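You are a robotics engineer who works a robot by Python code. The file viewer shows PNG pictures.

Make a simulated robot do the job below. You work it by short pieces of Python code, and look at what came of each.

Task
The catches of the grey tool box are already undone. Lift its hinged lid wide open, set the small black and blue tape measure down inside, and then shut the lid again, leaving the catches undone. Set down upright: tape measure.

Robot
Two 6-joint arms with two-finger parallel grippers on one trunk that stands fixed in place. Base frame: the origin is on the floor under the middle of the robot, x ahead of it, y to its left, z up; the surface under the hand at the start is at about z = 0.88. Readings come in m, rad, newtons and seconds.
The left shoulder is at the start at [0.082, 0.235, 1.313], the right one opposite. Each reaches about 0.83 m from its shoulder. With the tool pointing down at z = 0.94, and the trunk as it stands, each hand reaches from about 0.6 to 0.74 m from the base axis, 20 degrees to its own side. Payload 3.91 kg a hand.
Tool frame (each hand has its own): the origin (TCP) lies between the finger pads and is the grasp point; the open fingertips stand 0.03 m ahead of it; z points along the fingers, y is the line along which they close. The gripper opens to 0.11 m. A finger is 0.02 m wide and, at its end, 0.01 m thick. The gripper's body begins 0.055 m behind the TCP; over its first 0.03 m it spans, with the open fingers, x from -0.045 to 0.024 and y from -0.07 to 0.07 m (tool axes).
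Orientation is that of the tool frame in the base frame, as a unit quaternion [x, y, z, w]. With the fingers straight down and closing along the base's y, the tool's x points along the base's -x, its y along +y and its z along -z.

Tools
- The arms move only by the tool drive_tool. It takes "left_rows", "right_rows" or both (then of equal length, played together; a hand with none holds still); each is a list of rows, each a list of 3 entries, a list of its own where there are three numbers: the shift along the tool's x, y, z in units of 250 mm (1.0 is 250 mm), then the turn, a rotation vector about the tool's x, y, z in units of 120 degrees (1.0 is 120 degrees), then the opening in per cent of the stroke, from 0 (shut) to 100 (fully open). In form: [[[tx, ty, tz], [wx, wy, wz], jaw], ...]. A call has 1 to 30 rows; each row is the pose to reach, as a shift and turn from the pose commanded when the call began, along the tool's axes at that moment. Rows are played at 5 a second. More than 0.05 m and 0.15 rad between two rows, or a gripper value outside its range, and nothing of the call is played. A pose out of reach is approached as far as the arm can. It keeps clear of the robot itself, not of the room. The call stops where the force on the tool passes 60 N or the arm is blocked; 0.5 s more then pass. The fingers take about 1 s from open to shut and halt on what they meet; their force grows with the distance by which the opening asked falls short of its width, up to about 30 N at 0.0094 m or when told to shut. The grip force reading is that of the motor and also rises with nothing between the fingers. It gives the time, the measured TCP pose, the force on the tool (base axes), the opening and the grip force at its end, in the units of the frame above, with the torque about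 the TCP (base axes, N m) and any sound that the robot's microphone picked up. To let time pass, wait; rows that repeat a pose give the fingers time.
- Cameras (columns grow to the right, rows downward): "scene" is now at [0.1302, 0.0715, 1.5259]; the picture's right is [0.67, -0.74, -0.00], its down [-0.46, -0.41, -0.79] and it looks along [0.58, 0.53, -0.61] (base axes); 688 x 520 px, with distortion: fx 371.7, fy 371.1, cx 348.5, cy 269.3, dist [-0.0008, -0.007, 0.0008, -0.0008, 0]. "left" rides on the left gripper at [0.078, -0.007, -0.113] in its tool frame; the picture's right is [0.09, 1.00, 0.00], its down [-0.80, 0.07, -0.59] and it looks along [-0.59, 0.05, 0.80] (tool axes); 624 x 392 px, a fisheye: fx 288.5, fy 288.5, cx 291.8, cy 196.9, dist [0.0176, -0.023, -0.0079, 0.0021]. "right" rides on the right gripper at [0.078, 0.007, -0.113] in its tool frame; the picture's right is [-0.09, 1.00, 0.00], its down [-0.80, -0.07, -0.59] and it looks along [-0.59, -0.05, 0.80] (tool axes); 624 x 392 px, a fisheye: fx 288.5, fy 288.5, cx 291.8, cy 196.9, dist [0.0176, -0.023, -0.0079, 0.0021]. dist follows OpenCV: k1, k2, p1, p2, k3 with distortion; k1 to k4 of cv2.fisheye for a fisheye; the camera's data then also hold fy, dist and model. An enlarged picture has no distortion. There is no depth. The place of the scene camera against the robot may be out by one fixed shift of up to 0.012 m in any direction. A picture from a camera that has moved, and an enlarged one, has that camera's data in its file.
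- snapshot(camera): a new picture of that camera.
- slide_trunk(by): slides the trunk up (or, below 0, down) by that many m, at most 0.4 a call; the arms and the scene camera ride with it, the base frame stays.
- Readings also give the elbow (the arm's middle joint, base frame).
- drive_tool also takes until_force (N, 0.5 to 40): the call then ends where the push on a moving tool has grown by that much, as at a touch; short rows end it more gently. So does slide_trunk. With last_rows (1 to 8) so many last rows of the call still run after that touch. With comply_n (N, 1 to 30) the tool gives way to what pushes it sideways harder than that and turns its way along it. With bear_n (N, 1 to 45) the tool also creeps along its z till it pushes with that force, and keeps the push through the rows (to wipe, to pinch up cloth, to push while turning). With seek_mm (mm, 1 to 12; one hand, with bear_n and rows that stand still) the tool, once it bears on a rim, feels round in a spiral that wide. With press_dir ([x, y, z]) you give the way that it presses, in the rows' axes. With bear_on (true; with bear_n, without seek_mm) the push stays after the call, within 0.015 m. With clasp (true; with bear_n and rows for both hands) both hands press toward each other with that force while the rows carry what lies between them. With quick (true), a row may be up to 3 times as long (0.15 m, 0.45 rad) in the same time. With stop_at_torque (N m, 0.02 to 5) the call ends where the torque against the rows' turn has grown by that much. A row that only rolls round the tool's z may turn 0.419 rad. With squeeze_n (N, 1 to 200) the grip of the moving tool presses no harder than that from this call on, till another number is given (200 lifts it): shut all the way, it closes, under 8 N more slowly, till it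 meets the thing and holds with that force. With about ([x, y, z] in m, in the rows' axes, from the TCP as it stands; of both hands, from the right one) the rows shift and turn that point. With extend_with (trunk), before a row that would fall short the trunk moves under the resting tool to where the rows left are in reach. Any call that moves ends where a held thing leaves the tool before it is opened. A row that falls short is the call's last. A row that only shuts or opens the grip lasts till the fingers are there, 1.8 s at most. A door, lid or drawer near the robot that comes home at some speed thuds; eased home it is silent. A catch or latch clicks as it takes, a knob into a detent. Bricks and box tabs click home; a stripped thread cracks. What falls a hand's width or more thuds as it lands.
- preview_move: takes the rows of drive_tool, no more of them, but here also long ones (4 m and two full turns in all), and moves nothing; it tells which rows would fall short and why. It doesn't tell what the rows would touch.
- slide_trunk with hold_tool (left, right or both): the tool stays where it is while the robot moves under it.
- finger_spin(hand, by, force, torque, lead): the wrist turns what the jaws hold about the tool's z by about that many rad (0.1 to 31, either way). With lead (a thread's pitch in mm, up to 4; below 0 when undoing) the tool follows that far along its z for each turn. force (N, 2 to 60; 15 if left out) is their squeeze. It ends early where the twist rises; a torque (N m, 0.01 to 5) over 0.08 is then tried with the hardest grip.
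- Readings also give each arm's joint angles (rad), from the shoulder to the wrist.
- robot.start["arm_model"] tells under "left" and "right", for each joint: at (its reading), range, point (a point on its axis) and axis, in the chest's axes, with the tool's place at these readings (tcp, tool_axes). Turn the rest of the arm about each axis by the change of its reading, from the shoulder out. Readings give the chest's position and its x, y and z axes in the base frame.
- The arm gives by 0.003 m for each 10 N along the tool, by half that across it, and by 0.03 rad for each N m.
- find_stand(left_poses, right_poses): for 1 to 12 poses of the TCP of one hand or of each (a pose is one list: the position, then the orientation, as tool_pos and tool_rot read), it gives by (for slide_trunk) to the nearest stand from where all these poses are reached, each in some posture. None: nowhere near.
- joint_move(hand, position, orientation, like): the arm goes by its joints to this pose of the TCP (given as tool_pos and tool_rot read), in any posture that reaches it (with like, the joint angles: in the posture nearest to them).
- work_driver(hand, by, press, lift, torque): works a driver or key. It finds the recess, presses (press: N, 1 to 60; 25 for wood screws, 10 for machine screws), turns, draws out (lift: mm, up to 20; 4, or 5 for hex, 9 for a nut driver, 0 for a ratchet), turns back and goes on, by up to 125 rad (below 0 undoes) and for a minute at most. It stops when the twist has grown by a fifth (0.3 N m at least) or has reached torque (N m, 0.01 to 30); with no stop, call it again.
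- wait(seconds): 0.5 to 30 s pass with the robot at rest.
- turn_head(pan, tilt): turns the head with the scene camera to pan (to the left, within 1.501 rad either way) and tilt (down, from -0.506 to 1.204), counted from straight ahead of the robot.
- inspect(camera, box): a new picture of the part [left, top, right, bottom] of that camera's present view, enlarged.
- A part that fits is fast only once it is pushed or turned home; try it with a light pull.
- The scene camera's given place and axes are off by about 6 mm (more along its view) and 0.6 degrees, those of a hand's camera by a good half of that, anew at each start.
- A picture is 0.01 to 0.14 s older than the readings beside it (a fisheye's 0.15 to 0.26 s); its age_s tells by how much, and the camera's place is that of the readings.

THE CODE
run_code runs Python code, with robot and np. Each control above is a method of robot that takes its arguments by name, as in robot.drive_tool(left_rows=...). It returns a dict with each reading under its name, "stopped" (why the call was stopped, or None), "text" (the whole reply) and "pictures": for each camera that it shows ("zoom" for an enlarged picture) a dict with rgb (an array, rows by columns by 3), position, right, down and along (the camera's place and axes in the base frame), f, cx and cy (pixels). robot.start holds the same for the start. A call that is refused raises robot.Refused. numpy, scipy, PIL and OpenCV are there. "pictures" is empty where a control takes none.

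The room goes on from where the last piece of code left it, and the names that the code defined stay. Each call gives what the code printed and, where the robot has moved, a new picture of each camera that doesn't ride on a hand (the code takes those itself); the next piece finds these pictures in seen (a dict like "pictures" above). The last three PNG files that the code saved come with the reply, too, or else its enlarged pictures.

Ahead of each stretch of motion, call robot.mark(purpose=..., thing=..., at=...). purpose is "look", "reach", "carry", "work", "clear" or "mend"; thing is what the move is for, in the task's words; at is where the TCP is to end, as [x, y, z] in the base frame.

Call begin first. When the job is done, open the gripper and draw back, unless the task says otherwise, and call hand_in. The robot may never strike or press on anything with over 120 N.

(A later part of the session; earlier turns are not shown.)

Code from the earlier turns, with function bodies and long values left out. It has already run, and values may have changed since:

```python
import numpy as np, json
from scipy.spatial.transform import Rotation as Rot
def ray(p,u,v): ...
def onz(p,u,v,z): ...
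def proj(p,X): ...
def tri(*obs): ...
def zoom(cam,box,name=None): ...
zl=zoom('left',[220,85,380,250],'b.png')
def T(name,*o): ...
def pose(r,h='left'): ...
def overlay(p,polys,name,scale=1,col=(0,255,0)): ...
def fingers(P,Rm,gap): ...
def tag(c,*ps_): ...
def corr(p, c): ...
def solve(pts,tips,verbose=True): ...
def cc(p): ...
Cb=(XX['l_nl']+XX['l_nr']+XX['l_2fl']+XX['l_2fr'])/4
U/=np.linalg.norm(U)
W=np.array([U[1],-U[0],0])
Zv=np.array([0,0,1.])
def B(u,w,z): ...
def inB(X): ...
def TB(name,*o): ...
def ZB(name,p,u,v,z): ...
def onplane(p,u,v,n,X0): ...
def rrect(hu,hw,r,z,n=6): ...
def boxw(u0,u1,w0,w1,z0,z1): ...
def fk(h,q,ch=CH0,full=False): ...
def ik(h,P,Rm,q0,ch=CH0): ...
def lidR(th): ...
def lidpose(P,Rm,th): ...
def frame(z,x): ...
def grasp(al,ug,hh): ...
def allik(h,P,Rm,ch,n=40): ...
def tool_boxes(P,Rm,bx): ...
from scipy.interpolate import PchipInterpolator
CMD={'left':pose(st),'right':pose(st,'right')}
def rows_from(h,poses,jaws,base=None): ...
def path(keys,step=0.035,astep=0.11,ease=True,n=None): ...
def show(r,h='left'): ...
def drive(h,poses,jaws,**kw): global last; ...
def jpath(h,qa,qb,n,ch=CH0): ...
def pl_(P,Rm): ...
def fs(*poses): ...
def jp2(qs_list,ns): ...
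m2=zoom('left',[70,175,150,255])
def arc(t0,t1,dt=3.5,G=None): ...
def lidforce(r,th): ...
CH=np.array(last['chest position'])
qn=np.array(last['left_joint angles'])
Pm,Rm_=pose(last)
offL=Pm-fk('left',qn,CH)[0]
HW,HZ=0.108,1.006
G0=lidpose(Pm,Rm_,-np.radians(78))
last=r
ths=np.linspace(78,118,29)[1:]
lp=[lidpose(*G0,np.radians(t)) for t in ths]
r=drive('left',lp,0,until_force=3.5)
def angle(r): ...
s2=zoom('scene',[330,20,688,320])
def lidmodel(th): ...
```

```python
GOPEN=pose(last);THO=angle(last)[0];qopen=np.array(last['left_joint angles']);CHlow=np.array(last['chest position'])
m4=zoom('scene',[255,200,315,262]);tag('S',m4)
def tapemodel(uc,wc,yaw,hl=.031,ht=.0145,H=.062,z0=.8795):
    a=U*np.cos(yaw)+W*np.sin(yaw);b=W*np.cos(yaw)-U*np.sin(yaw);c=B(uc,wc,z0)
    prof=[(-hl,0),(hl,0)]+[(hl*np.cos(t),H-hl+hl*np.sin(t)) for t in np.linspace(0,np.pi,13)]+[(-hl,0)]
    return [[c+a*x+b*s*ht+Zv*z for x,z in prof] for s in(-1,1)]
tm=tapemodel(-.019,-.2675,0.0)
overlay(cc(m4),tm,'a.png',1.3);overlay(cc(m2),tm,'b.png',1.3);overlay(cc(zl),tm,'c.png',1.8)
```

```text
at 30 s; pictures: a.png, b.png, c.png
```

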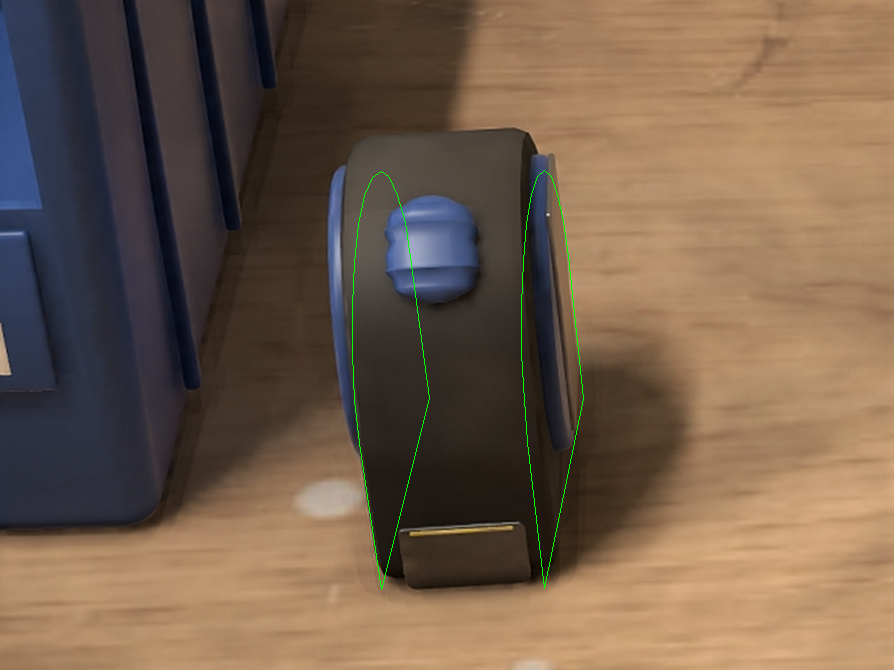

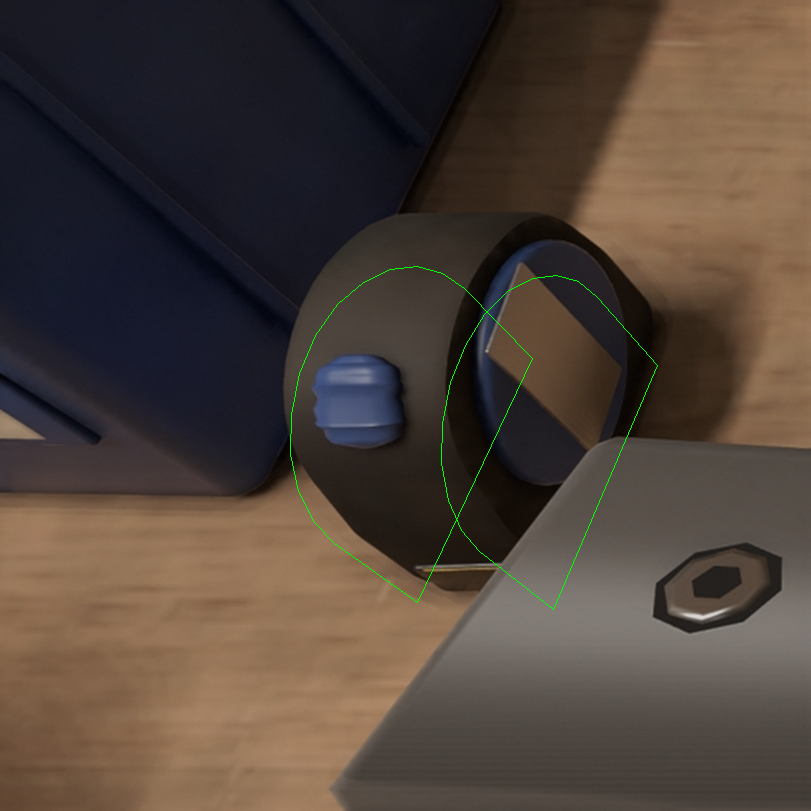

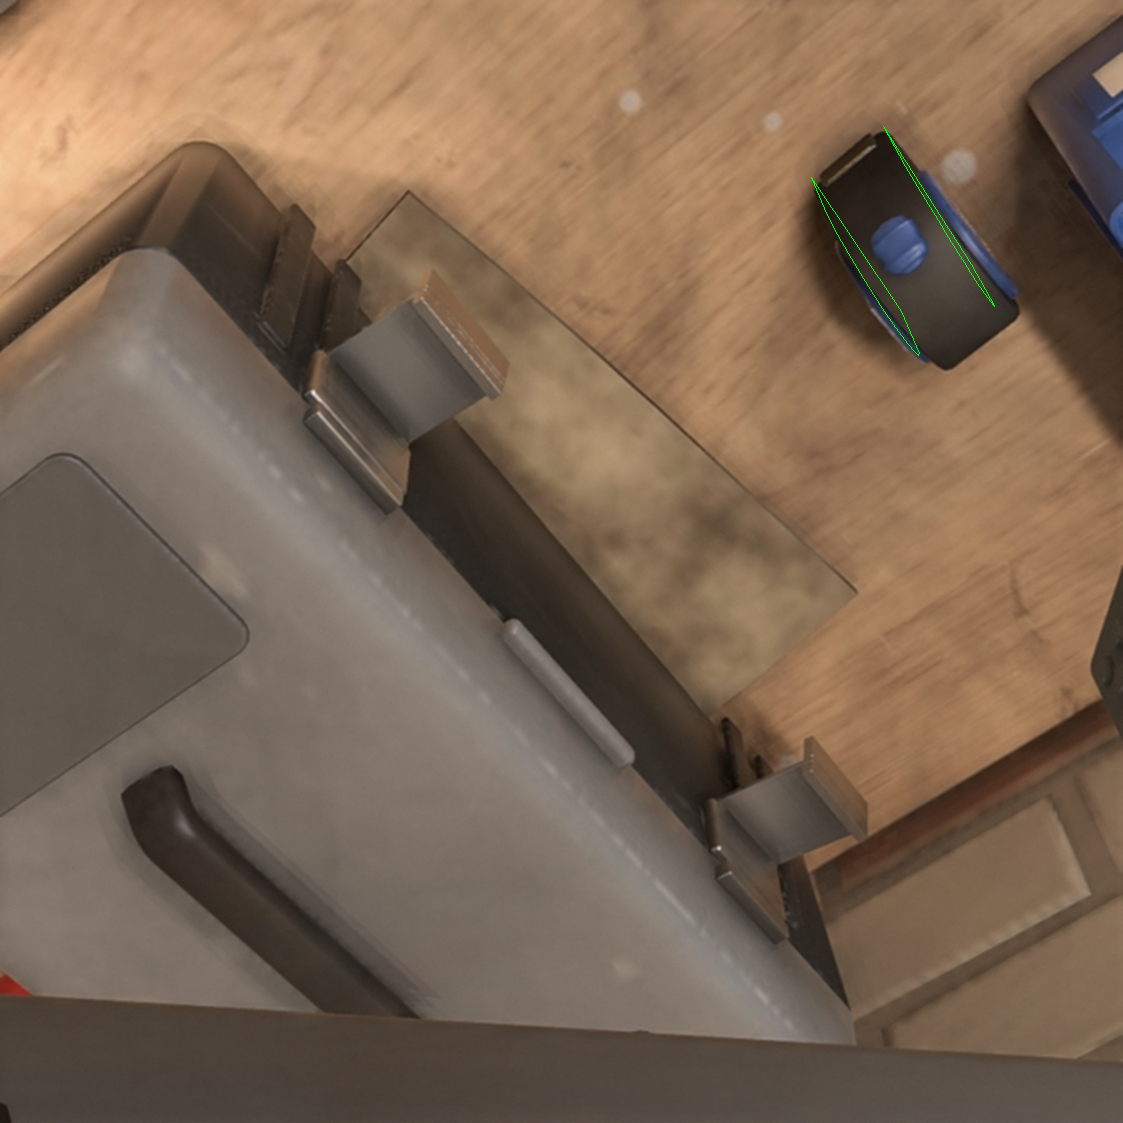

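```python
def Rtape(al,yaw=0):
    a=np.radians(al);f=U*np.cos(yaw)+W*np.sin(yaw)
    return frame(f*np.sin(a)-Zv*np.cos(a),f)
CH=np.array(last['chest position']);CA=np.array(last['chest axes']).T
offL=GOPEN[0]-fk('left',qopen,CH)[0]
Po,Ro=GOPEN;print(inB(Po),[np.array([v@U,v@W,v[2]]).round(2) for v in Ro.T])
nrm=lidR(np.radians(THO))@Zv
K1=(Po-0.05*U+0.012*nrm,Ro)
Rk2=Rot.from_rotvec(-Zv*np.radians(18)).as_matrix()@Ro
K2=(B(-.245,.215,1.10),Rk2)
K15=(B(-.19,.232,1.088),Rot.from_rotvec(-Zv*np.radians(5)).as_matrix()@Ro)
ret=path([GOPEN,K1,K15,K2],step=.022)
q=qopen
for P_,R_ in ret:
    q,e=ik('left',P_-offL,R_,q,CH);J=fk('left',q,CH,True)[2];print(inB(P_),q.round(2),round(e,4),'el',inB(J[3]).round(3),'wr',inB(J[5]).round(3))
print(robot.preview_move(left_rows=rows_from('left',ret,[40]*len(ret)))['text'])
qk2=q
for dz in(.22,.28):
  ch=CH+[0,0,dz]
  for al in(25,30,35):
    for nm,P_ in(('pick',B(-.018,-.269,.935)),('place',B(-.0,-.005,.942)),('over',B(-.0,-.005,1.10))):
        q,e=ik('left',P_-offL,Rtape(al),[.7,.3,0,1.3,2.8,1.5,.2],ch);J=fk('left',q,ch,True)[2]
        print(dz,al,nm,q.round(2),round(e,4),'el',inB(J[3]).round(3),'wr',inB(J[5]).round(3))
```

```text
[-0.0748  0.2145  1.0858] [array([ 0.34,  0.9 , -0.28]), array([-0.  , -0.3 , -0.95]), array([ 0.94, -0.32,  0.1 ])]
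[-0.0857  0.2175  1.0844] [ 1.35 -0.13  0.    0.51  1.65  1.46 -0.49] 0.0 el [-0.391  0.016  1.027] wr [-0.27   0.277  1.069]
[-0.0993  0.2209  1.0832] [ 1.33 -0.15  0.    0.55  1.64  1.48 -0.51] 0.0 el [-0.399  0.018  1.02 ] wr [-0.284  0.281  1.067]
[-0.1153  0.2242  1.0824] [ 1.31 -0.18  0.    0.6   1.62  1.5  -0.54] 0.0 el [-0.408  0.02   1.011] wr [-0.3    0.284  1.067]
[-0.1328  0.2273  1.0824] [ 1.28 -0.21  0.    0.68  1.59  1.51 -0.58] 0.0 el [-0.418  0.021  0.999] wr [-0.318  0.285  1.067]
[-0.1519  0.2305  1.0835] [ 1.24 -0.25  0.    0.77  1.56  1.5  -0.64] 0.0 el [-0.431  0.021  0.986] wr [-0.338  0.284  1.068]
[-0.1712  0.2326  1.0856] [ 1.2  -0.29  0.    0.85  1.53  1.49 -0.69] 0.0 el [-0.445  0.021  0.973] wr [-0.359  0.281  1.07 ]
[-0.1893  0.2321  1.0879] [ 1.16 -0.33  0.    0.94  1.5   1.47 -0.74] 0.0 el [-0.459  0.02   0.961] wr [-0.378  0.276  1.072]
[-0.206   0.2291  1.0906] [ 1.08 -0.38  0.    1.09  1.48  1.4  -0.82] 0.0 el [-0.478  0.015  0.941] wr [-0.398  0.261  1.075]
[-0.2214  0.2248  1.0939] [ 1.05 -0.4   0.    1.17  1.5   1.35 -0.88] 0.0101 el [-0.487  0.013  0.933] wr [-0.406  0.25   1.081]
[-0.2347  0.2199  1.0972] [ 1.04 -0.4   0.    1.23  1.54  1.32 -0.93] 0.0256 el [-0.487  0.012  0.931] wr [-0.406  0.241  1.09 ]
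[-0.245  0.215  1.1  ] [ 1.03 -0.4   0.    1.28  1.58  1.29 -0.99] 0.0375 el [-0.488  0.01   0.928] wr [-0.405  0.231  1.098]
left hand would fall short: row 8, 9, 10, 11 (row 8: the arm would meet the robot's body; short by 0.004 m and 0.017 rad; the last pose is in reach with the trunk moved by -0.15 m; with extend_with the robot looks for a place from which the rows are in reach)
0.22 25 pick [0.19 0.53 0.   1.51 2.86 1.4  0.86] 0.1067 el [-0.383 -0.369  1.024] wr [-0.165 -0.178  1.043]
0.22 25 place [0.74 0.25 0.   0.96 2.86 1.37 0.83] 0.0467 el [-0.33  -0.167  1.081] wr [-0.118  0.032  1.096]
0.22 25 over [0.88 0.31 0.   1.21 2.86 1.78 0.68] 0.0571 el [-0.298 -0.15   1.127] wr [-0.122  0.044  1.252]
0.22 30 pick [0.14 0.55 0.   1.54 2.86 1.31 0.91] 0.0948 el [-0.391 -0.385  1.023] wr [-0.173 -0.193  1.038]
0.22 30 place [0.7  0.26 0.   1.02 2.86 1.34 0.83] 0.0347 el [-0.335 -0.177  1.072] wr [-0.124  0.022  1.093]
0.22 30 over [0.84 0.31 0.   1.27 2.86 1.74 0.69] 0.0464 el [-0.302 -0.159  1.116] wr [-0.13   0.035  1.247]
0.22 35 pick [0.1  0.56 0.   1.57 2.86 1.22 0.96] 0.0823 el [-0.398 -0.4    1.024] wr [-0.18  -0.207  1.033]
0.22 35 place [0.66 0.26 0.   1.07 2.86 1.29 0.84] 0.0226 el [-0.34  -0.187  1.064] wr [-0.129  0.012  1.089]
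0.22 35 over [0.81 0.32 0.   1.33 2.86 1.69 0.7 ] 0.0357 el [-0.305 -0.168  1.107] wr [-0.136  0.026  1.242]
0.28 25 pick [0.17 0.5  0.   1.35 2.86 1.19 0.92] 0.0957 el [-0.394 -0.367  1.076] wr [-0.162 -0.194  1.048]
0.28 25 place [0.75 0.24 0.   0.73 2.86 1.16 0.89] 0.0406 el [-0.331 -0.161  1.144] wr [-0.113  0.026  1.097]
0.28 25 over [0.8  0.28 0.   1.16 2.86 1.65 0.74] 0.0539 el [-0.313 -0.16   1.163] wr [-0.122  0.04   1.252]
0.28 30 pick [0.13 0.51 0.   1.38 2.86 1.11 0.96] 0.083 el [-0.401 -0.381  1.076] wr [-0.17  -0.208  1.045]
0.28 30 place [0.7  0.24 0.   0.81 2.86 1.14 0.89] 0.0282 el [-0.337 -0.173  1.132] wr [-0.119  0.016  1.095]
0.28 30 over [0.77 0.29 0.   1.21 2.86 1.6  0.75] 0.0426 el [-0.317 -0.169  1.153] wr [-0.128  0.031  1.248]
0.28 35 pick [0.09 0.53 0.   1.4  2.86 1.03 1.  ] 0.0698 el [-0.407 -0.394  1.077] wr [-0.175 -0.221  1.041]
0.28 35 place [0.66 0.25 0.   0.88 2.86 1.1  0.89] 0.0158 el [-0.343 -0.184  1.122] wr [-0.125  0.006  1.092]
0.28 35 over [0.73 0.29 0.   1.27 2.86 1.55 0.75] 0.0314 el [-0.321 -0.178  1.144] wr [-0.134  0.021  1.243]
at 30 s; pictures: scene
```

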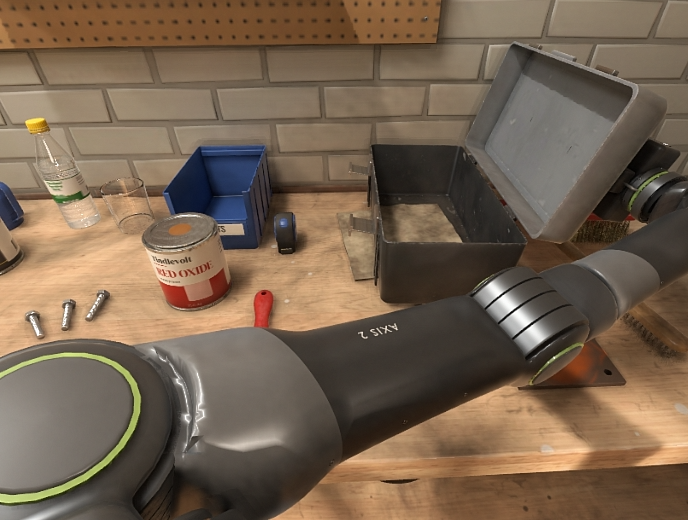

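```python
def boxpts(x0,x1,y0,y1,z0,z1,n=(3,4,3)):
    return np.array([[x,y,z] for x in np.linspace(x0,x1,n[0]) for y in np.linspace(y0,y1,n[1]) for z in np.linspace(z0,z1,n[2])])
def handpts(gap):
    g=gap/2
    ring=np.array([[.042*np.cos(t),.042*np.sin(t),z] for t in np.linspace(0,2*np.pi,12,endpoint=False) for z in(-.105,-.125,-.15)])
    d={'fingers':np.r_[boxpts(-.01,.01,g,g+.01,.03,.01,(2,2,2)),boxpts(-.01,.01,-g,-g-.01,.03,.01,(2,2,2)),boxpts(-.011,.011,g,g+.016,.01,-.055,(2,2,4)),boxpts(-.011,.011,-g,-g-.016,.01,-.055,(2,2,4))],
       'body':np.r_[boxpts(-.024,.024,-.056,.056,-.055,-.105,(3,7,3)),boxpts(-.045,-.024,-.02,.02,-.06,-.1),ring],
       'cam':boxpts(.06,.10,-.025,.015,-.1,-.14)}
    return d
def sdbox(P,lo,hi):
    d=np.maximum(np.array(lo)-P,P-np.array(hi));return np.linalg.norm(np.maximum(d,0),axis=1)+np.minimum(d.max(1),0)
def toB(P): P=P-Cb;return np.c_[P@U,P@W,P[:,2]]
def env(P,th,tape=True):
    Q=toB(P);H=B(0,HW,HZ);Ql=toB(H+(P-H)@lidR(np.radians(th)))
    e={'bench':sdbox(Q,[-.445,-2,.8],[.3,1,.8885]),'wall':.2-Q[:,0],'shelf':sdbox(Q,[.1,-.9,1.26],[.3,-.16,1.32]),
       'boxF':sdbox(Q,[-.2,-.103,.88],[.2,-.095,1.005]),'boxB':sdbox(Q,[-.2,.096,.88],[.2,.11,1.005]),'boxN':sdbox(Q,[-.2,-.103,.88],[-.19,.105,1.005]),'boxE':sdbox(Q,[.19,-.103,.88],[.2,.105,1.005]),
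       'lid':sdbox(Ql,[-.2,-.109,1.005],[.2,.105,1.059]),'catch':np.minimum(sdbox(Q,[-.13,-.152,.96],[-.09,-.1,1.0]),sdbox(Q,[.09,-.152,.96],[.13,-.1,1.0])),
       'bin':sdbox(Q,[-.03,-.48,.88],[.2,-.327,1.003]),'can':np.hypot(np.maximum(np.hypot(Q[:,0]+.153,Q[:,1]+.4)-.052,0),np.maximum(Q[:,2]-1.003,0)),
       'grinder':sdbox(Q,[-.3,.45,.88],[-.04,.9,1.12]),'brush':sdbox(Q,[-.32,.2,.88],[.03,.43,.935])}
    return e
def clear(q,ch,gap,th,off=None):
    off=offL if off is None else off
    P_,R_,J=fk('left',q,ch,True);P_=P_+off;J=[j+off for j in J]
    parts={k:(P_+v@R_.T,0) for k,v in handpts(gap).items()}
    parts['upper']=(np.linspace(J[1],J[3],8),.058);parts['fore']=(np.linspace(J[3],J[5],12)[1:],.045);parts['wrist']=(np.array([J[5]]),.052)
    out=[]
    for k,(P,r_) in parts.items():
        for n_,d in env(P,th).items(): out.append((round(float(d.min()-r_),3),k,n_))
    return sorted(out)
def check(poses,q,ch,gap,th,every=1):
    for i,(P_,R_) in enumerate(poses):
        q,e=ik('left',P_-offL,R_,q,ch)
        if i%every==0 or i==len(poses)-1: print(inB(P_).round(3),q.round(2),round(e,3),clear(q,ch,gap,th)[:3])
    return q
yawR=lambda a:Rot.from_rotvec(-Zv*np.radians(a)).as_matrix()
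K1=(Po-0.035*U+0.014*nrm,yawR(3)@Ro)
K2=(B(-.15,.268,1.10),yawR(22)@Ro)
ret=path([GOPEN,K1,K2],step=.018,astep=.07)
qk2=check(ret,qopen,CH,.044,THO)
print(robot.preview_move(left_rows=rows_from('left',ret,[40]*len(ret)))['text'])
for dz in(.05,.1,.15,.2,.28): print(dz,clear(qk2,CH+[0,0,dz],.044,THO)[:3])
for dz in(.22,.28):
  ch=CH+[0,0,dz]
  for al in(15,25):
   for flip in(0,1):
    for nm,P_ in(('pick',B(-.018,-.269,.935)),('place',B(-.0,-.005,.942))):
        R_=Rtape(al)@(Rot.from_rotvec([0,0,np.pi]).as_matrix() if flip else np.eye(3))
        q,e=ik('left',P_-offL,R_,[.7,.3,0,1.3,0.2,-1.5,.4 if flip else -2.6],ch)
        print(dz,al,flip,nm,q.round(2),round(e,4),clear(q,ch,.065,THO)[:4])
```

```text
[-0.084  0.217  1.084] [ 1.34 -0.13  0.    0.54  1.65  1.45 -0.5 ] 0.0 [(0.005, 'body', 'lid'), (0.009, 'fingers', 'lid'), (0.053, 'fore', 'lid')]
[-0.096  0.221  1.083] [ 1.31 -0.15  0.    0.6   1.64  1.45 -0.54] 0.0 [(0.008, 'body', 'lid'), (0.013, 'fingers', 'lid'), (0.062, 'upper', 'bench')]
[-0.107  0.225  1.082] [ 1.29 -0.17  0.    0.65  1.63  1.44 -0.56] 0.0 [(0.012, 'body', 'lid'), (0.018, 'fingers', 'lid'), (0.054, 'upper', 'bench')]
[-0.115  0.233  1.082] [ 1.26 -0.19  0.    0.7   1.62  1.41 -0.59] 0.0 [(0.016, 'body', 'lid'), (0.026, 'fingers', 'lid'), (0.046, 'upper', 'bench')]
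[-0.123  0.24   1.083] [ 1.23 -0.21  0.    0.77  1.63  1.37 -0.63] 0.0 [(0.019, 'body', 'lid'), (0.034, 'fingers', 'lid'), (0.035, 'upper', 'bench')]
[-0.13   0.248  1.085] [ 1.21 -0.22  0.    0.83  1.64  1.32 -0.67] 0.0 [(0.021, 'body', 'lid'), (0.027, 'upper', 'bench'), (0.042, 'fingers', 'lid')]
[-0.137  0.254  1.088] [ 1.18 -0.24  0.    0.89  1.65  1.27 -0.71] 0.0 [(0.02, 'upper', 'bench'), (0.023, 'body', 'lid'), (0.043, 'fore', 'bench')]
[-0.142  0.26   1.092] [ 1.17 -0.25  0.    0.94  1.67  1.23 -0.75] 0.0 [(0.015, 'upper', 'bench'), (0.025, 'body', 'lid'), (0.038, 'fore', 'bench')]
[-0.147  0.265  1.096] [ 1.16 -0.26  0.    0.98  1.69  1.2  -0.78] 0.0 [(0.012, 'upper', 'bench'), (0.026, 'body', 'lid'), (0.035, 'fore', 'bench')]
[-0.15   0.268  1.1  ] [ 1.15 -0.26  0.    1.01  1.72  1.17 -0.81] 0.0 [(0.009, 'upper', 'bench'), (0.027, 'body', 'lid'), (0.034, 'fore', 'bench')]
every row is in reach
0.05 [(0.013, 'body', 'lid'), (0.045, 'fingers', 'lid'), (0.059, 'upper', 'bench')]
0.1 [(0.006, 'body', 'lid'), (0.031, 'fingers', 'lid'), (0.092, 'wrist', 'lid')]
0.15 [(0.004, 'body', 'lid'), (0.025, 'fingers', 'lid'), (0.095, 'wrist', 'lid')]
0.2 [(0.049, 'body', 'lid'), (0.067, 'fingers', 'lid'), (0.114, 'wrist', 'lid')]
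0.28 [(0.125, 'body', 'lid'), (0.144, 'fingers', 'lid'), (0.155, 'fore', 'lid')]
0.22 15 0 pick [ 0.25  0.87  0.    1.35  0.7  -1.46 -2.51] 0.0 [(0.002, 'body', 'bin'), (0.009, 'fingers', 'bin'), (0.015, 'fingers', 'bench'), (0.055, 'cam', 'bin')]
0.22 15 0 place [ 0.83  0.39  0.    0.8   0.18 -1.45 -2.48] 0.0 [(0.022, 'fingers', 'bench'), (0.034, 'body', 'boxF'), (0.041, 'fingers', 'boxF'), (0.045, 'body', 'boxB')]
0.22 15 1 pick [ 0.25  0.87  0.    1.35  0.7  -1.46  0.63] 0.0 [(0.002, 'body', 'bin'), (0.009, 'fingers', 'bin'), (0.015, 'fingers', 'bench'), (0.063, 'fore', 'can')]
0.22 15 1 place [ 0.83  0.39  0.    0.8   0.18 -1.45  0.67] 0.0 [(0.022, 'fingers', 'bench'), (0.034, 'body', 'boxF'), (0.041, 'fingers', 'boxF'), (0.045, 'body', 'boxB')]
0.22 25 0 pick [ 0.16  0.87  0.    1.47  0.58 -1.33 -2.41] 0.0 [(0.002, 'body', 'bin'), (0.009, 'fingers', 'bin'), (0.015, 'fingers', 'bench'), (0.053, 'body', 'can')]
0.22 25 0 place [ 0.73  0.35  0.    0.98  0.05 -1.39 -2.42] 0.0 [(0.022, 'fingers', 'bench'), (0.034, 'body', 'boxF'), (0.041, 'fingers', 'boxF'), (0.045, 'body', 'boxB')]
0.22 25 1 pick [ 0.16  0.87  0.    1.47  0.58 -1.33  0.73] 0.0 [(0.002, 'body', 'bin'), (0.009, 'fingers', 'bin'), (0.015, 'fingers', 'bench'), (0.053, 'body', 'can')]
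0.22 25 1 place [ 0.74  0.35  0.    0.98  0.05 -1.39  0.72] 0.0 [(0.022, 'fingers', 'bench'), (0.034, 'body', 'boxF'), (0.041, 'fingers', 'boxF'), (0.045, 'body', 'boxB')]
0.28 15 0 pick [ 0.25  0.78  0.    1.21  0.62 -1.33 -2.58] 0.0 [(0.002, 'body', 'bin'), (0.009, 'fingers', 'bin'), (0.015, 'fingers', 'bench'), (0.055, 'cam', 'bin')]
0.28 15 0 place [ 0.86  0.35  0.    0.55  0.16 -1.23 -2.49] 0.0 [(0.022, 'fingers', 'bench'), (0.034, 'body', 'boxF'), (0.041, 'fingers', 'boxF'), (0.045, 'body', 'boxB')]
0.28 15 1 pick [ 0.25  0.78  0.    1.21  0.62 -1.33  0.57] 0.0 [(0.002, 'body', 'bin'), (0.009, 'fingers', 'bin'), (0.015, 'fingers', 'bench'), (0.065, 'cam', 'can')]
0.28 15 1 place [ 0.86  0.35  0.    0.55  0.16 -1.23  0.65] 0.0 [(0.022, 'fingers', 'bench'), (0.034, 'body', 'boxF'), (0.041, 'fingers', 'boxF'), (0.045, 'body', 'boxB')]
0.28 25 0 pick [ 0.16  0.76  0.    1.33  0.49 -1.2  -2.48] 0.0 [(0.002, 'body', 'bin'), (0.009, 'fingers', 'bin'), (0.015, 'fingers', 'bench'), (0.053, 'body', 'can')]
0.28 25 0 place [ 0.74  0.32  0.    0.78  0.02 -1.19 -2.4 ] 0.0 [(0.022, 'fingers', 'bench'), (0.034, 'body', 'boxF'), (0.041, 'fingers', 'boxF'), (0.045, 'body', 'boxB')]
0.28 25 1 pick [ 0.16  0.76  0.    1.33  0.49 -1.2   0.67] 0.0 [(0.002, 'body', 'bin'), (0.009, 'fingers', 'bin'), (0.015, 'fingers', 'bench'), (0.053, 'body', 'can')]
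0.28 25 1 place [ 0.74  0.32  0.    0.78  0.02 -1.19  0.74] 0.0 [(0.022, 'fingers', 'bench'), (0.034, 'body', 'boxF'), (0.041, 'fingers', 'boxF'), (0.045, 'body', 'boxB')]
at 30 s; pictures: scene
```

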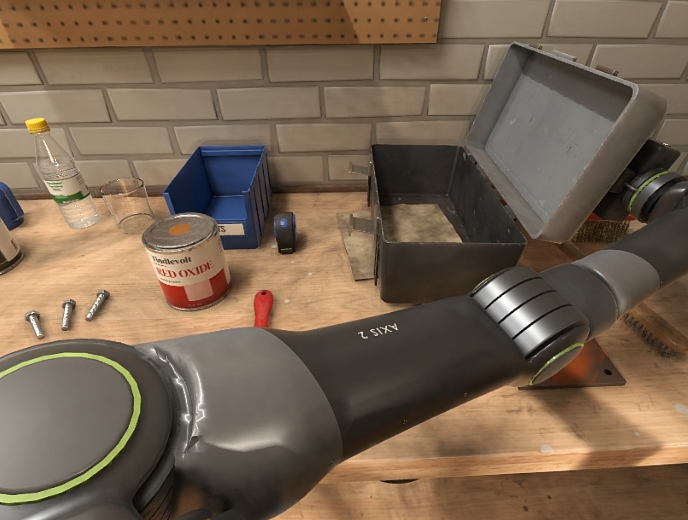

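```python
K1=(Po-0.03*U+0.015*nrm,yawR(3)@Ro)
K2=(B(-.145,.295,1.125),yawR(24)@Ro)
ret=path([GOPEN,K1,K2],step=.02,astep=.07)
qk2=check(ret,qopen,CH,.044,THO)
print(robot.preview_move(left_rows=rows_from('left',ret,[40]*len(ret)))['text'])
for dz in(.05,.1,.125,.15,.2,.24): print(dz,clear(qk2,CH+[0,0,dz],.044,THO)[:3])
FL=Rot.from_rotvec([0,0,np.pi]).as_matrix()
Rt=Rtape(35,-.05)@FL;Pt=B(-.021,-.2685,.934)
ch=CH+[0,0,.24]
Ptpre=Pt-0.10*Rt[:,2]+0.01*W
qt,e=ik('left',Ptpre-offL,Rt,[.2,.8,0,1.5,.5,-1.3,.7],ch);print(qt,e)
for s in np.linspace(0,1,13):
    q=qk2+(qt-qk2)*s;p_,R_,J=fk('left',q,ch,True);print(round(s,2),inB(p_+offL).round(3),clear(q,ch,.06,THO)[:3])
check([(Pt,Rt),(Pt+.15*Zv,Rt),(B(0,-.01,1.09),Rt),(B(0,-.01,.938),Rt)],qt,ch,.064,THO)
```

```text
[-0.085  0.218  1.084] [ 1.34 -0.13  0.    0.54  1.65  1.44 -0.5 ] 0.0 [(0.006, 'body', 'lid'), (0.01, 'fingers', 'lid'), (0.054, 'fore', 'lid')]
[-0.097  0.223  1.082] [ 1.31 -0.15  0.    0.6   1.64  1.44 -0.53] 0.0 [(0.01, 'body', 'lid'), (0.015, 'fingers', 'lid'), (0.062, 'upper', 'bench')]
[-0.107  0.231  1.081] [ 1.3  -0.17  0.    0.63  1.63  1.43 -0.55] 0.0 [(0.016, 'body', 'lid'), (0.024, 'fingers', 'lid'), (0.057, 'upper', 'bench')]
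[-0.115  0.24   1.083] [ 1.27 -0.19  0.    0.69  1.63  1.39 -0.59] 0.0 [(0.021, 'body', 'lid'), (0.034, 'fingers', 'lid'), (0.048, 'upper', 'bench')]
[-0.124  0.25   1.086] [ 1.25 -0.21  0.    0.74  1.64  1.34 -0.62] 0.0 [(0.025, 'body', 'lid'), (0.042, 'upper', 'bench'), (0.044, 'fingers', 'lid')]
[-0.131  0.26   1.092] [ 1.24 -0.22  0.    0.79  1.66  1.3  -0.65] 0.0 [(0.03, 'body', 'lid'), (0.038, 'upper', 'bench'), (0.053, 'fingers', 'lid')]
[-0.137  0.27   1.1  ] [ 1.24 -0.23  0.    0.82  1.68  1.26 -0.69] 0.0 [(0.033, 'body', 'lid'), (0.037, 'upper', 'bench'), (0.059, 'fore', 'bench')]
[-0.141  0.28   1.108] [ 1.25 -0.24  0.    0.84  1.71  1.22 -0.71] 0.0 [(0.037, 'body', 'lid'), (0.039, 'upper', 'bench'), (0.062, 'fore', 'bench')]
[-0.144  0.288  1.117] [ 1.26 -0.24  0.    0.85  1.74  1.19 -0.74] 0.0 [(0.04, 'body', 'lid'), (0.043, 'upper', 'bench'), (0.064, 'cam', 'grinder')]
[-0.145  0.295  1.125] [ 1.27 -0.24  0.    0.85  1.77  1.16 -0.75] 0.0 [(0.042, 'body', 'lid'), (0.048, 'upper', 'bench'), (0.061, 'cam', 'grinder')]
every row is in reach
0.05 [(0.027, 'body', 'lid'), (0.062, 'fingers', 'lid'), (0.07, 'cam', 'grinder')]
0.1 [(0.024, 'body', 'lid'), (0.048, 'fingers', 'lid'), (0.089, 'cam', 'grinder')]
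0.125 [(0.029, 'body', 'lid'), (0.048, 'fingers', 'lid'), (0.096, 'wrist', 'lid')]
0.15 [(0.039, 'body', 'lid'), (0.061, 'fingers', 'lid'), (0.104, 'wrist', 'lid')]
0.2 [(0.079, 'body', 'lid'), (0.1, 'fingers', 'lid'), (0.127, 'fore', 'lid')]
0.24 [(0.117, 'body', 'lid'), (0.137, 'fingers', 'lid'), (0.144, 'fore', 'lid')]
[ 0.0189  0.9166  0.      1.9035  0.4235 -1.4733  1.0314] 2.2348977205279695e-09
0.0 [-0.145  0.295  1.365] [(0.117, 'body', 'lid'), (0.129, 'fingers', 'lid'), (0.144, 'fore', 'lid')]
0.08 [-0.097  0.267  1.37 ] [(0.086, 'fore', 'lid'), (0.09, 'body', 'lid'), (0.091, 'wrist', 'lid')]
0.17 [-0.064  0.239  1.368] [(0.033, 'fore', 'lid'), (0.033, 'wrist', 'lid'), (0.06, 'body', 'lid')]
0.25 [-0.044  0.212  1.357] [(-0.001, 'wrist', 'lid'), (0.006, 'fore', 'lid'), (0.031, 'body', 'lid')]
0.33 [-0.033  0.188  1.334] [(0.007, 'cam', 'lid'), (0.023, 'body', 'lid'), (0.026, 'wrist', 'lid')]
0.42 [-0.029  0.164  1.299] [(-0.009, 'cam', 'lid'), (0.032, 'body', 'lid'), (0.041, 'fingers', 'lid')]
0.5 [-0.029  0.136  1.252] [(0.02, 'fingers', 'lid'), (0.033, 'cam', 'lid'), (0.061, 'body', 'lid')]
0.58 [-0.031  0.1    1.197] [(0.03, 'fingers', 'lid'), (0.078, 'cam', 'lid'), (0.086, 'body', 'lid')]
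0.67 [-0.034  0.05   1.139] [(0.053, 'fingers', 'lid'), (0.079, 'cam', 'boxN'), (0.086, 'cam', 'boxF')]
0.75 [-0.04  -0.013  1.086] [(0.045, 'cam', 'boxF'), (0.055, 'body', 'boxF'), (0.056, 'cam', 'boxN')]
0.83 [-0.048 -0.088  1.044] [(0.0, 'fingers', 'boxF'), (0.043, 'body', 'catch'), (0.048, 'fingers', 'catch')]
0.92 [-0.061 -0.171  1.02 ] [(0.022, 'fingers', 'boxF'), (0.025, 'fingers', 'catch'), (0.055, 'body', 'catch')]
1.0 [-0.078 -0.256  1.016] [(0.039, 'fingers', 'bin'), (0.059, 'fingers', 'catch'), (0.061, 'body', 'can')]
[-0.021 -0.269  0.934] [ 0.09  0.78  0.    1.52  0.34 -1.2   0.85] 0.0 [(0.006, 'body', 'bin'), (0.01, 'fingers', 'bin'), (0.015, 'fingers', 'bench')]
[-0.021 -0.269  1.084] [ 0.15  1.1   0.    1.77  0.63 -1.47  0.98] 0.0 [(0.053, 'fingers', 'bin'), (0.119, 'fingers', 'catch'), (0.12, 'fingers', 'can')]
[ 0.   -0.01  1.09] [ 0.77  0.39  0.    1.32 -0.05 -1.65  0.75] 0.0 [(0.069, 'fingers', 'boxF'), (0.085, 'fingers', 'boxB'), (0.086, 'fingers', 'lid')]
[ 0.    -0.01   0.938] [ 0.65  0.3   0.    1.02 -0.15 -1.25  0.84] 0.0 [(0.019, 'fingers', 'bench'), (0.027, 'cam', 'boxN'), (0.03, 'body', 'boxF')]
at 30 s; pictures: scene
```

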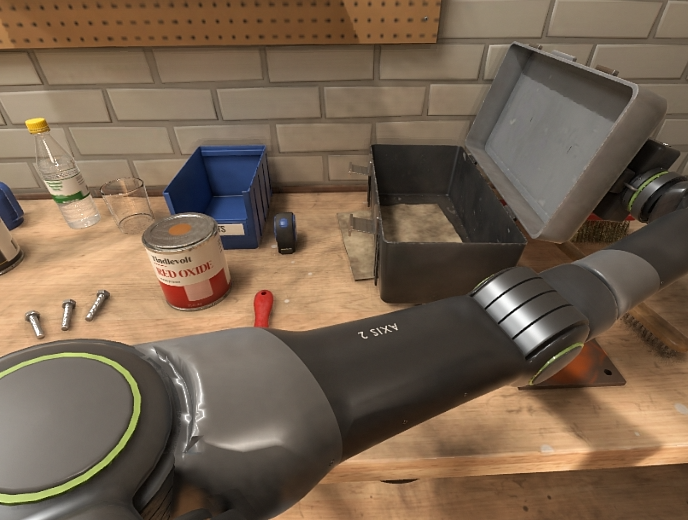

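```python
CMD['left']=GOPEN
robot.mark(purpose='clear',thing='open lid of the grey tool box',at=(K2[0]+.24*Zv).tolist())
r=drive('left',[GOPEN],40)
assert np.linalg.norm(r['left_ft_force'])<2.5
r=drive('left',ret,40)
assert not r['stopped']
s3=zoom('scene',[330,20,688,320]);tag('S',s3);overlay(cc(s3),lidmodel(THO),'a.png',1.5)
print([clear(np.array(r['left_joint angles']),CH+[0,0,dz],.044,THO)[0] for dz in(0,.05,.1,.15)])
```

```text
t 31.4 stopped None | box [-0.0751  0.2148  1.0854] gap 0.044 grip 0.0
 F(u,w,z) [ 0.1 -0.4 -0.8] T [-0.01 -0.02 -0.01] q [1.372, -0.108, 0.0, 0.468, 1.66, 1.443, -0.463] elbow [-0.3853  0.013   1.0358] chest [0.0058, -0.0005, 1.095]
 err vs cmd [-0.0003  0.0004 -0.0004] [0. 0. 0.]
t 34.4 stopped None | box [-0.1464  0.2916  1.1241] gap 0.044 grip 0.0
 F(u,w,z) [ 0.6  0.7 -0.2] T [-0.02  0.01 -0.01] q [1.262, -0.237, 0.0, 0.867, 1.763, 1.162, -0.759] elbow [-0.4247  0.0151  0.9935] chest [0.0055, -0.0008, 1.095]
 err vs cmd [-0.0014 -0.0034 -0.0009] [-0.004 -0.002 -0.   ]
[(0.039, 'body', 'lid'), (0.025, 'body', 'lid'), (0.021, 'body', 'lid'), (0.036, 'body', 'lid')]
at 34 s; pictures: scene, a.png
```

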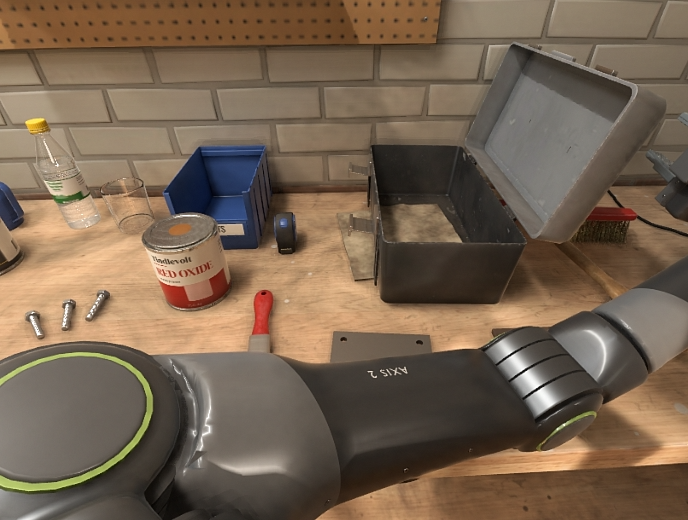

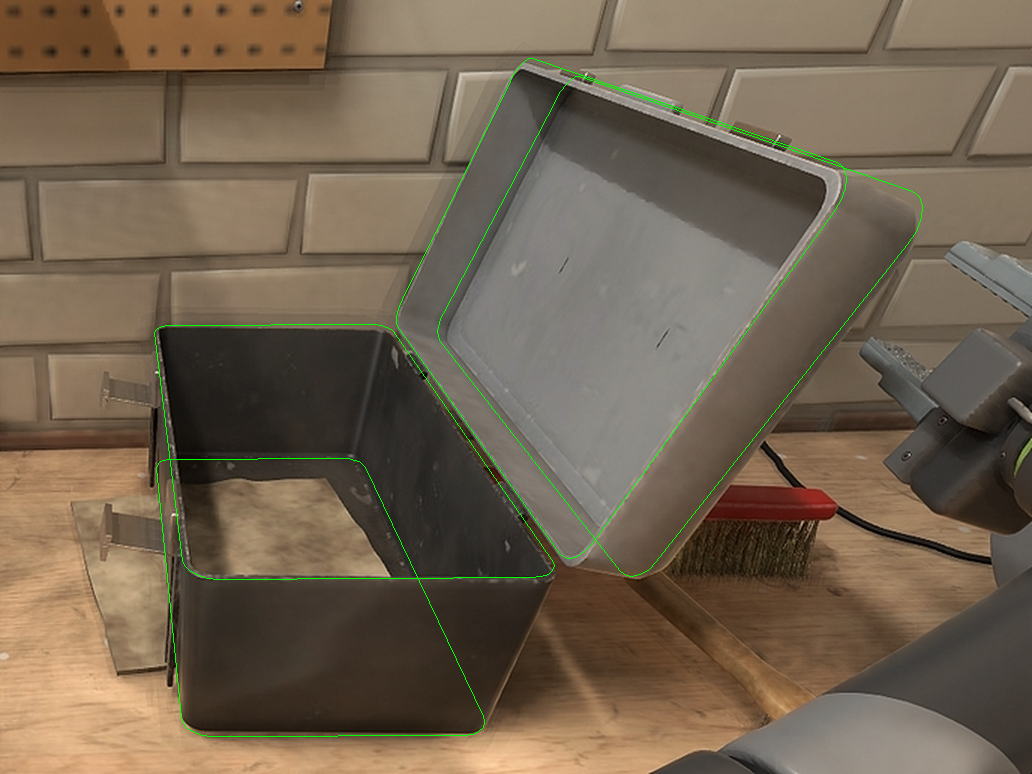

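```python
robot.mark(purpose='reach',thing='tape measure',at=Pt.tolist())
r=robot.slide_trunk(by=0.24);last=r;CMD['left']=(CMD['left'][0]+.24*Zv,CMD['left'][1]);show(r)
CH=np.array(r['chest position']);CA=np.array(r['chest axes']).T
qa=np.array(r['left_joint angles']);CMD['left']=pose(r);offL=CMD['left'][0]-fk('left',qa,CH)[0];print(offL)
QHIGH=qa.copy();PHIGH=pose(r)
Ptpre=Pt-0.085*Rt[:,2]+0.03*Zv+0.004*W
qt,e=ik('left',Ptpre-offL,Rt,qt,CH);print(qt,e)
def sweep(qa,qb_,bump,n,ez=.25):
    ss=np.linspace(0,1,201);Q=[qa+(qb_-qa)*x+np.array(bump)*np.sin(np.pi*x) for x in ss];F=[fk('left',q,CH) for q in Q]
    d=[max(np.linalg.norm(F[i+1][0]-F[i][0])/.048,Rot.from_matrix(F[i+1][1]@F[i][1].T).magnitude()/.145,np.abs(Q[i+1]-Q[i]).max()/.2) for i in range(200)]
    t=np.r_[0,np.cumsum(d)];print('min rows',t[-1])
    s=np.arange(1,n+1)/n;s=(1-ez)*s+ez*(3*s**2-2*s**3);xs=np.interp(s*t[-1],t,ss)
    qs=[qa+(qb_-qa)*x+np.array(bump)*np.sin(np.pi*x) for x in xs]
    return [(fk('left',q,CH)[0]+offL,fk('left',q,CH)[1]) for q in qs],qs
bump=[.15,.22,0,.15,0,0.15,0]
lp,qs=sweep(qa,qt,bump,26)
for (P_,R_),q in zip(lp,qs): print(inB(P_).round(3),q.round(2),clear(q,CH,.06,THO)[:2])
tl=[(Pt,Rt),(Pt+.15*Zv,Rt),(B(0,-.01,1.09),Rt),(B(0,-.01,.938),Rt)]
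print(robot.preview_move(left_rows=rows_from('left',lp+tl,[50]*30))['text'])
```

```text
t 38.0 stopped None | box [-0.1455  0.2927  1.3626] gap 0.044 grip 0.0
 F(u,w,z) [ 1.   0.4 -0.7] T [ 0.03 -0.02 -0.02] q [1.258, -0.241, 0.0, 0.873, 1.761, 1.162, -0.763] elbow [-0.4256  0.0199  1.2307] chest [0.0071, -0.0002, 1.3321]
 err vs cmd [-0.0005 -0.0023 -0.0024] [-0.003  0.     0.   ]
[ 0.0057  0.0029 -0.0013]
[ 0.025   0.9886  0.      1.9084  0.4911 -1.473   1.054 ] 5.1912487644378725e-09
min rows 24.331732492007728
[-0.121  0.274  1.379] [ 1.24 -0.19  0.    0.91  1.73  1.1  -0.71] [(0.113, 'body', 'lid'), (0.122, 'fore', 'lid')]
[-0.097  0.252  1.397] [ 1.21 -0.13  0.    0.96  1.69  1.04 -0.66] [(0.102, 'fore', 'lid'), (0.115, 'body', 'lid')]
[-0.075  0.226  1.417] [ 1.19 -0.07  0.    1.01  1.65  0.97 -0.6 ] [(0.086, 'fore', 'lid'), (0.101, 'wrist', 'lid')]
[-0.055  0.197  1.439] [ 1.16  0.    0.    1.06  1.6   0.88 -0.53] [(0.077, 'fore', 'lid'), (0.09, 'wrist', 'lid')]
[-0.038  0.164  1.462] [ 1.12  0.09  0.    1.13  1.54  0.78 -0.45] [(0.081, 'fore', 'lid'), (0.09, 'wrist', 'lid')]
[-0.027  0.132  1.483] [ 1.08  0.18  0.    1.2   1.48  0.67 -0.36] [(0.099, 'fore', 'lid'), (0.101, 'wrist', 'lid')]
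[-0.023  0.103  1.499] [ 1.03  0.27  0.    1.27  1.41  0.55 -0.26] [(0.12, 'wrist', 'lid'), (0.124, 'fore', 'lid')]
[-0.024  0.081  1.507] [ 0.98  0.36  0.    1.35  1.34  0.41 -0.16] [(0.131, 'upper', 'boxF'), (0.131, 'upper', 'boxN')]
[-0.027  0.066  1.504] [ 0.92  0.44  0.    1.42  1.27  0.28 -0.06] [(0.131, 'upper', 'boxF'), (0.131, 'upper', 'boxN')]
[-0.03   0.057  1.491] [0.86 0.52 0.   1.48 1.2  0.14 0.04] [(0.139, 'upper', 'boxF'), (0.139, 'upper', 'boxN')]
[-0.032  0.052  1.469] [0.8  0.59 0.   1.53 1.13 0.01 0.13] [(0.147, 'upper', 'can'), (0.152, 'upper', 'boxF')]
[-0.031  0.047  1.439] [ 0.74  0.64  0.    1.58  1.07 -0.11  0.22] [(0.129, 'upper', 'can'), (0.158, 'cam', 'lid')]
[-0.029  0.041  1.405] [ 0.68  0.69  0.    1.62  1.02 -0.24  0.3 ] [(0.114, 'upper', 'can'), (0.143, 'fore', 'can')]
[-0.026  0.032  1.367] [ 0.62  0.73  0.    1.66  0.96 -0.35  0.38] [(0.104, 'upper', 'can'), (0.132, 'fore', 'can')]
[-0.023  0.02   1.329] [ 0.56  0.77  0.    1.69  0.91 -0.47  0.45] [(0.098, 'upper', 'can'), (0.123, 'fore', 'can')]
[-0.02   0.004  1.289] [ 0.51  0.8   0.    1.72  0.87 -0.58  0.52] [(0.094, 'upper', 'can'), (0.117, 'fore', 'can')]
[-0.019 -0.015  1.251] [ 0.45  0.83  0.    1.75  0.82 -0.68  0.58] [(0.093, 'upper', 'can'), (0.114, 'fore', 'can')]
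[-0.019 -0.038  1.214] [ 0.4   0.86  0.    1.77  0.78 -0.78  0.65] [(0.094, 'upper', 'can'), (0.112, 'fore', 'can')]
[-0.02  -0.063  1.18 ] [ 0.35  0.88  0.    1.8   0.73 -0.88  0.71] [(0.097, 'upper', 'can'), (0.113, 'fore', 'can')]
[-0.023 -0.09   1.148] [ 0.29  0.9   0.    1.82  0.69 -0.98  0.76] [(0.102, 'upper', 'can'), (0.105, 'fingers', 'boxF')]
[-0.028 -0.119  1.12 ] [ 0.24  0.92  0.    1.83  0.66 -1.07  0.82] [(0.084, 'fingers', 'boxF'), (0.107, 'cam', 'catch')]
[-0.034 -0.148  1.096] [ 0.2   0.93  0.    1.85  0.62 -1.16  0.87] [(0.072, 'fingers', 'boxF'), (0.097, 'fingers', 'catch')]
[-0.042 -0.178  1.075] [ 0.15  0.95  0.    1.87  0.58 -1.25  0.92] [(0.057, 'fingers', 'boxF'), (0.075, 'fingers', 'catch')]
[-0.051 -0.207  1.058] [ 0.11  0.96  0.    1.88  0.55 -1.33  0.97] [(0.058, 'fingers', 'catch'), (0.066, 'fingers', 'boxF')]
[-0.06  -0.235  1.044] [ 0.06  0.98  0.    1.9   0.52 -1.4   1.01] [(0.056, 'fingers', 'catch'), (0.057, 'fingers', 'bin')]
[-0.07  -0.262  1.034] [ 0.03  0.99  0.    1.91  0.49 -1.47  1.05] [(0.031, 'fingers', 'bin'), (0.069, 'fingers', 'catch')]
left hand would fall short: row 12, 13, 14, 15, 16, 17, 18, 19, 20, 21, 22, 23, 24, 25, 26, 27, 28, 29, 30 (row 12: the arm can't take that pose from this posture; short by 0.028 m and 0.157 rad; another posture of the arm reaches the last pose; with extend_with the robot looks for a place from which the rows are in reach)
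at 38 s; pictures: scene
```

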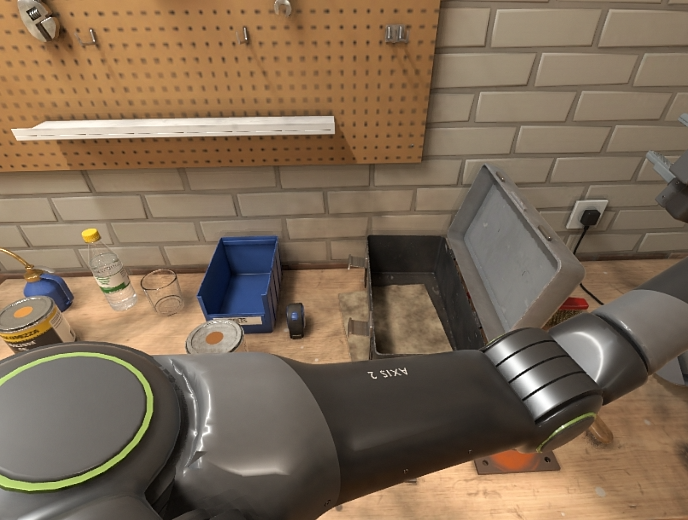

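```python
def viapath(Qk,tk,n,ez=.25,lim=(.048,.145,.2)):
    f=PchipInterpolator(tk,np.array(Qk));ss=np.linspace(0,1,201);Q=f(ss);F=[fk('left',q,CH) for q in Q]
    d=[max(np.linalg.norm(F[i+1][0]-F[i][0])/lim[0],Rot.from_matrix(F[i+1][1]@F[i][1].T).magnitude()/lim[1],np.abs(Q[i+1]-Q[i]).max()/lim[2]) for i in range(200)]
    t=np.r_[0,np.cumsum(d)]
    s=np.arange(1,n+1)/n;s=(1-ez)*s+ez*(3*s**2-2*s**3);qs=f(np.interp(s*t[-1],t,ss))
    out=[]
    for q in qs:
        p_,R_=fk('left',q,CH);out.append((p_+offL,dRL@R_))
    return out,qs,t[-1]
dRL=CMD['left'][1]@fk('left',qa,CH)[1].T;print(Rot.from_matrix(dRL).as_rotvec())
for j5 in(1.5,1.2,.9):
  for n in(24,26):
    Qk=[qa,[1.05,.28,0,1.15,j5+.03,.45,-.3],[.8,.55,0,1.4,j5-.03,-.3,.1],qt]
    lp,qs,tn=viapath(Qk,[0,.3,.55,1],n)
    tx=robot.preview_move(left_rows=rows_from('left',lp+tl,[50]*(n+4)))['text']
    print(j5,n,round(tn,1),'zmax',round(max(p[0][2] for p in lp),2),min(clear(q,CH,.06,THO)[0] for q in qs[:-3]),np.sort(np.abs(qs[:,5]))[:2].round(2),tx[:110])
```

```text
[-0.0031  0.0032 -0.0001]
1.5 24 24.1 zmax 1.46 (0.035, 'fingers', 'boxF') [0.01 0.16] left hand would fall short: row 10, 11 (row 10: the arm can't take that pose from this posture; short by 0.027
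1.5 26 24.1 zmax 1.46 (0.037, 'fingers', 'boxF') [0.04 0.11] left hand would fall short: row 10, 11 (row 10: the arm can't take that pose from this posture; short by 0.009
1.2 24 23.5 zmax 1.48 (0.042, 'fingers', 'boxF') [0.06 0.1 ] left hand would fall short: row 10 (row 10: the arm can't take that pose from this posture; short by 0.012 m a
1.2 26 23.5 zmax 1.48 (0.042, 'fingers', 'boxF') [0.06 0.09] left hand would fall short: row 11, 12, 13, 14, 15, 16, 17, 18, 19, 20, 21, 22, 23, 24, 25, 26, 27, 28, 29, 30
0.9 24 24.1 zmax 1.5 (0.052, 'fingers', 'boxF') [0.05 0.12] left hand would fall short: row 11 (row 11: the arm can't take that pose from this posture; short by 0.011 m a
0.9 26 24.1 zmax 1.5 (0.049, 'fingers', 'boxF') [0.06 0.09] left hand would fall short: row 12 (row 12: the arm can't take that pose from this posture; short by 0.012 m a
at 38 s; pictures: scene
```

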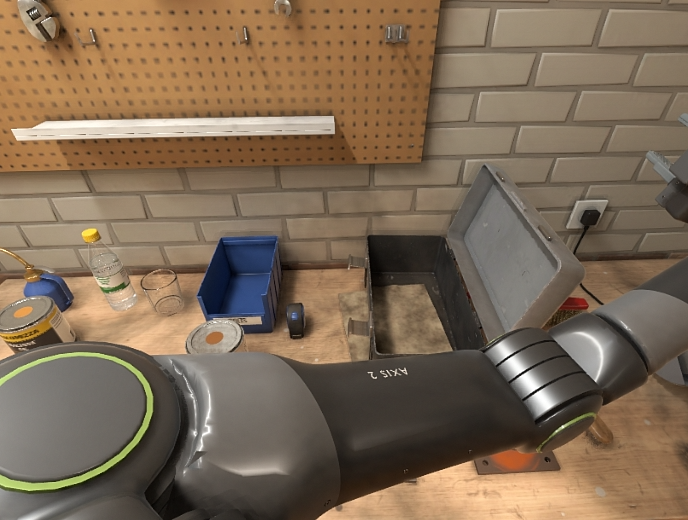

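```python
def perturb(lp,qs,eps):
    out=[]
    for (P_,R_),q in zip(lp,qs):
        _,Rf,J=fk('left',q,CH,True)
        q2=q.copy();q2[5]+=1e-3;ax=Rot.from_matrix(fk('left',q2,CH)[1]@Rf.T).as_rotvec()/1e-3
        lat=np.cross(ax,Rf[:,2]);M=Rot.from_rotvec(lat*eps*np.exp(-(q[5]/.45)**2)).as_matrix()
        wr=J[5]+offL;out.append((wr+M@(P_-wr),M@R_))
    return out
import re
def short(tx): return 'OK' if 'every row' in tx else re.sub(r'left hand would fall short: ','',tx).split('(')[0][:26]
for j5 in(1.4,1.1):
  for n in(24,25,26):
    Qk=[qa,[1.05,.28,0,1.15,j5+.03,.45,-.3],[.8,.55,0,1.4,j5-.03,-.3,.1],qt]
    lp,qs,tn=viapath(Qk,[0,.3,.55,1],n)
    print(j5,n,[(eps,short(robot.preview_move(left_rows=rows_from('left',perturb(lp,qs,eps)+tl,[50]*(n+4)))['text'])) for eps in(-.04,-.02,-.01,0,.01,.02,.04)])
```

```text
1.4 24 [(-0.04, 'row 10, 11, 12, 13, 14, 15'), (-0.02, 'row 10, 11, 12, 13, 14, 15'), (-0.01, 'row 10, 11, 12, 13, 14, 15'), (0, 'row 10, 11, 12 '), (0.01, 'OK'), (0.02, 'OK'), (0.04, 'row 10, 11, 12, 13, 14, 15')]
1.4 25 [(-0.04, 'row 10, 11, 12, 13, 14, 15'), (-0.02, 'row 10, 11, 12, 13, 14, 15'), (-0.01, 'row 10, 11, 12, 13, 14, 15'), (0, 'row 10, 11 '), (0.01, 'OK'), (0.02, 'OK'), (0.04, 'row 10, 11, 12, 13, 14, 15')]
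1.4 26 [(-0.04, 'row 11, 12, 13, 14, 15, 16'), (-0.02, 'row 10, 11, 12, 13, 14, 15'), (-0.01, 'row 10, 11, 12, 13, 14 '), (0, 'row 10, 11 '), (0.01, 'OK'), (0.02, 'OK'), (0.04, 'row 10, 11, 12, 13, 14, 15')]
1.1 24 [(-0.04, 'row 10, 11, 12, 13, 14, 15'), (-0.02, 'row 10, 11, 12, 13, 14, 15'), (-0.01, 'row 10, 11, 12, 13, 14, 15'), (0, 'row 10, 11, 12, 13, 14 '), (0.01, 'OK'), (0.02, 'OK'), (0.04, 'row 10, 11, 12, 13, 14, 15')]
1.1 25 [(-0.04, 'row 11, 12, 13, 14, 15, 16'), (-0.02, 'row 11, 12, 13, 14, 15, 16'), (-0.01, 'row 11, 12, 13, 14, 15, 16'), (0, 'row 11, 12, 13 '), (0.01, 'OK'), (0.02, 'OK'), (0.04, 'row 11, 12, 13, 14, 15, 16')]
1.1 26 [(-0.04, 'row 11, 12, 13, 14, 15, 16'), (-0.02, 'row 11, 12, 13, 14, 15, 16'), (-0.01, 'row 11, 12, 13, 14, 15, 16'), (0, 'row 11, 12 '), (0.01, 'OK'), (0.02, 'OK'), (0.04, 'row 11, 12, 13, 14, 15, 16')]
at 38 s; pictures: scene
```

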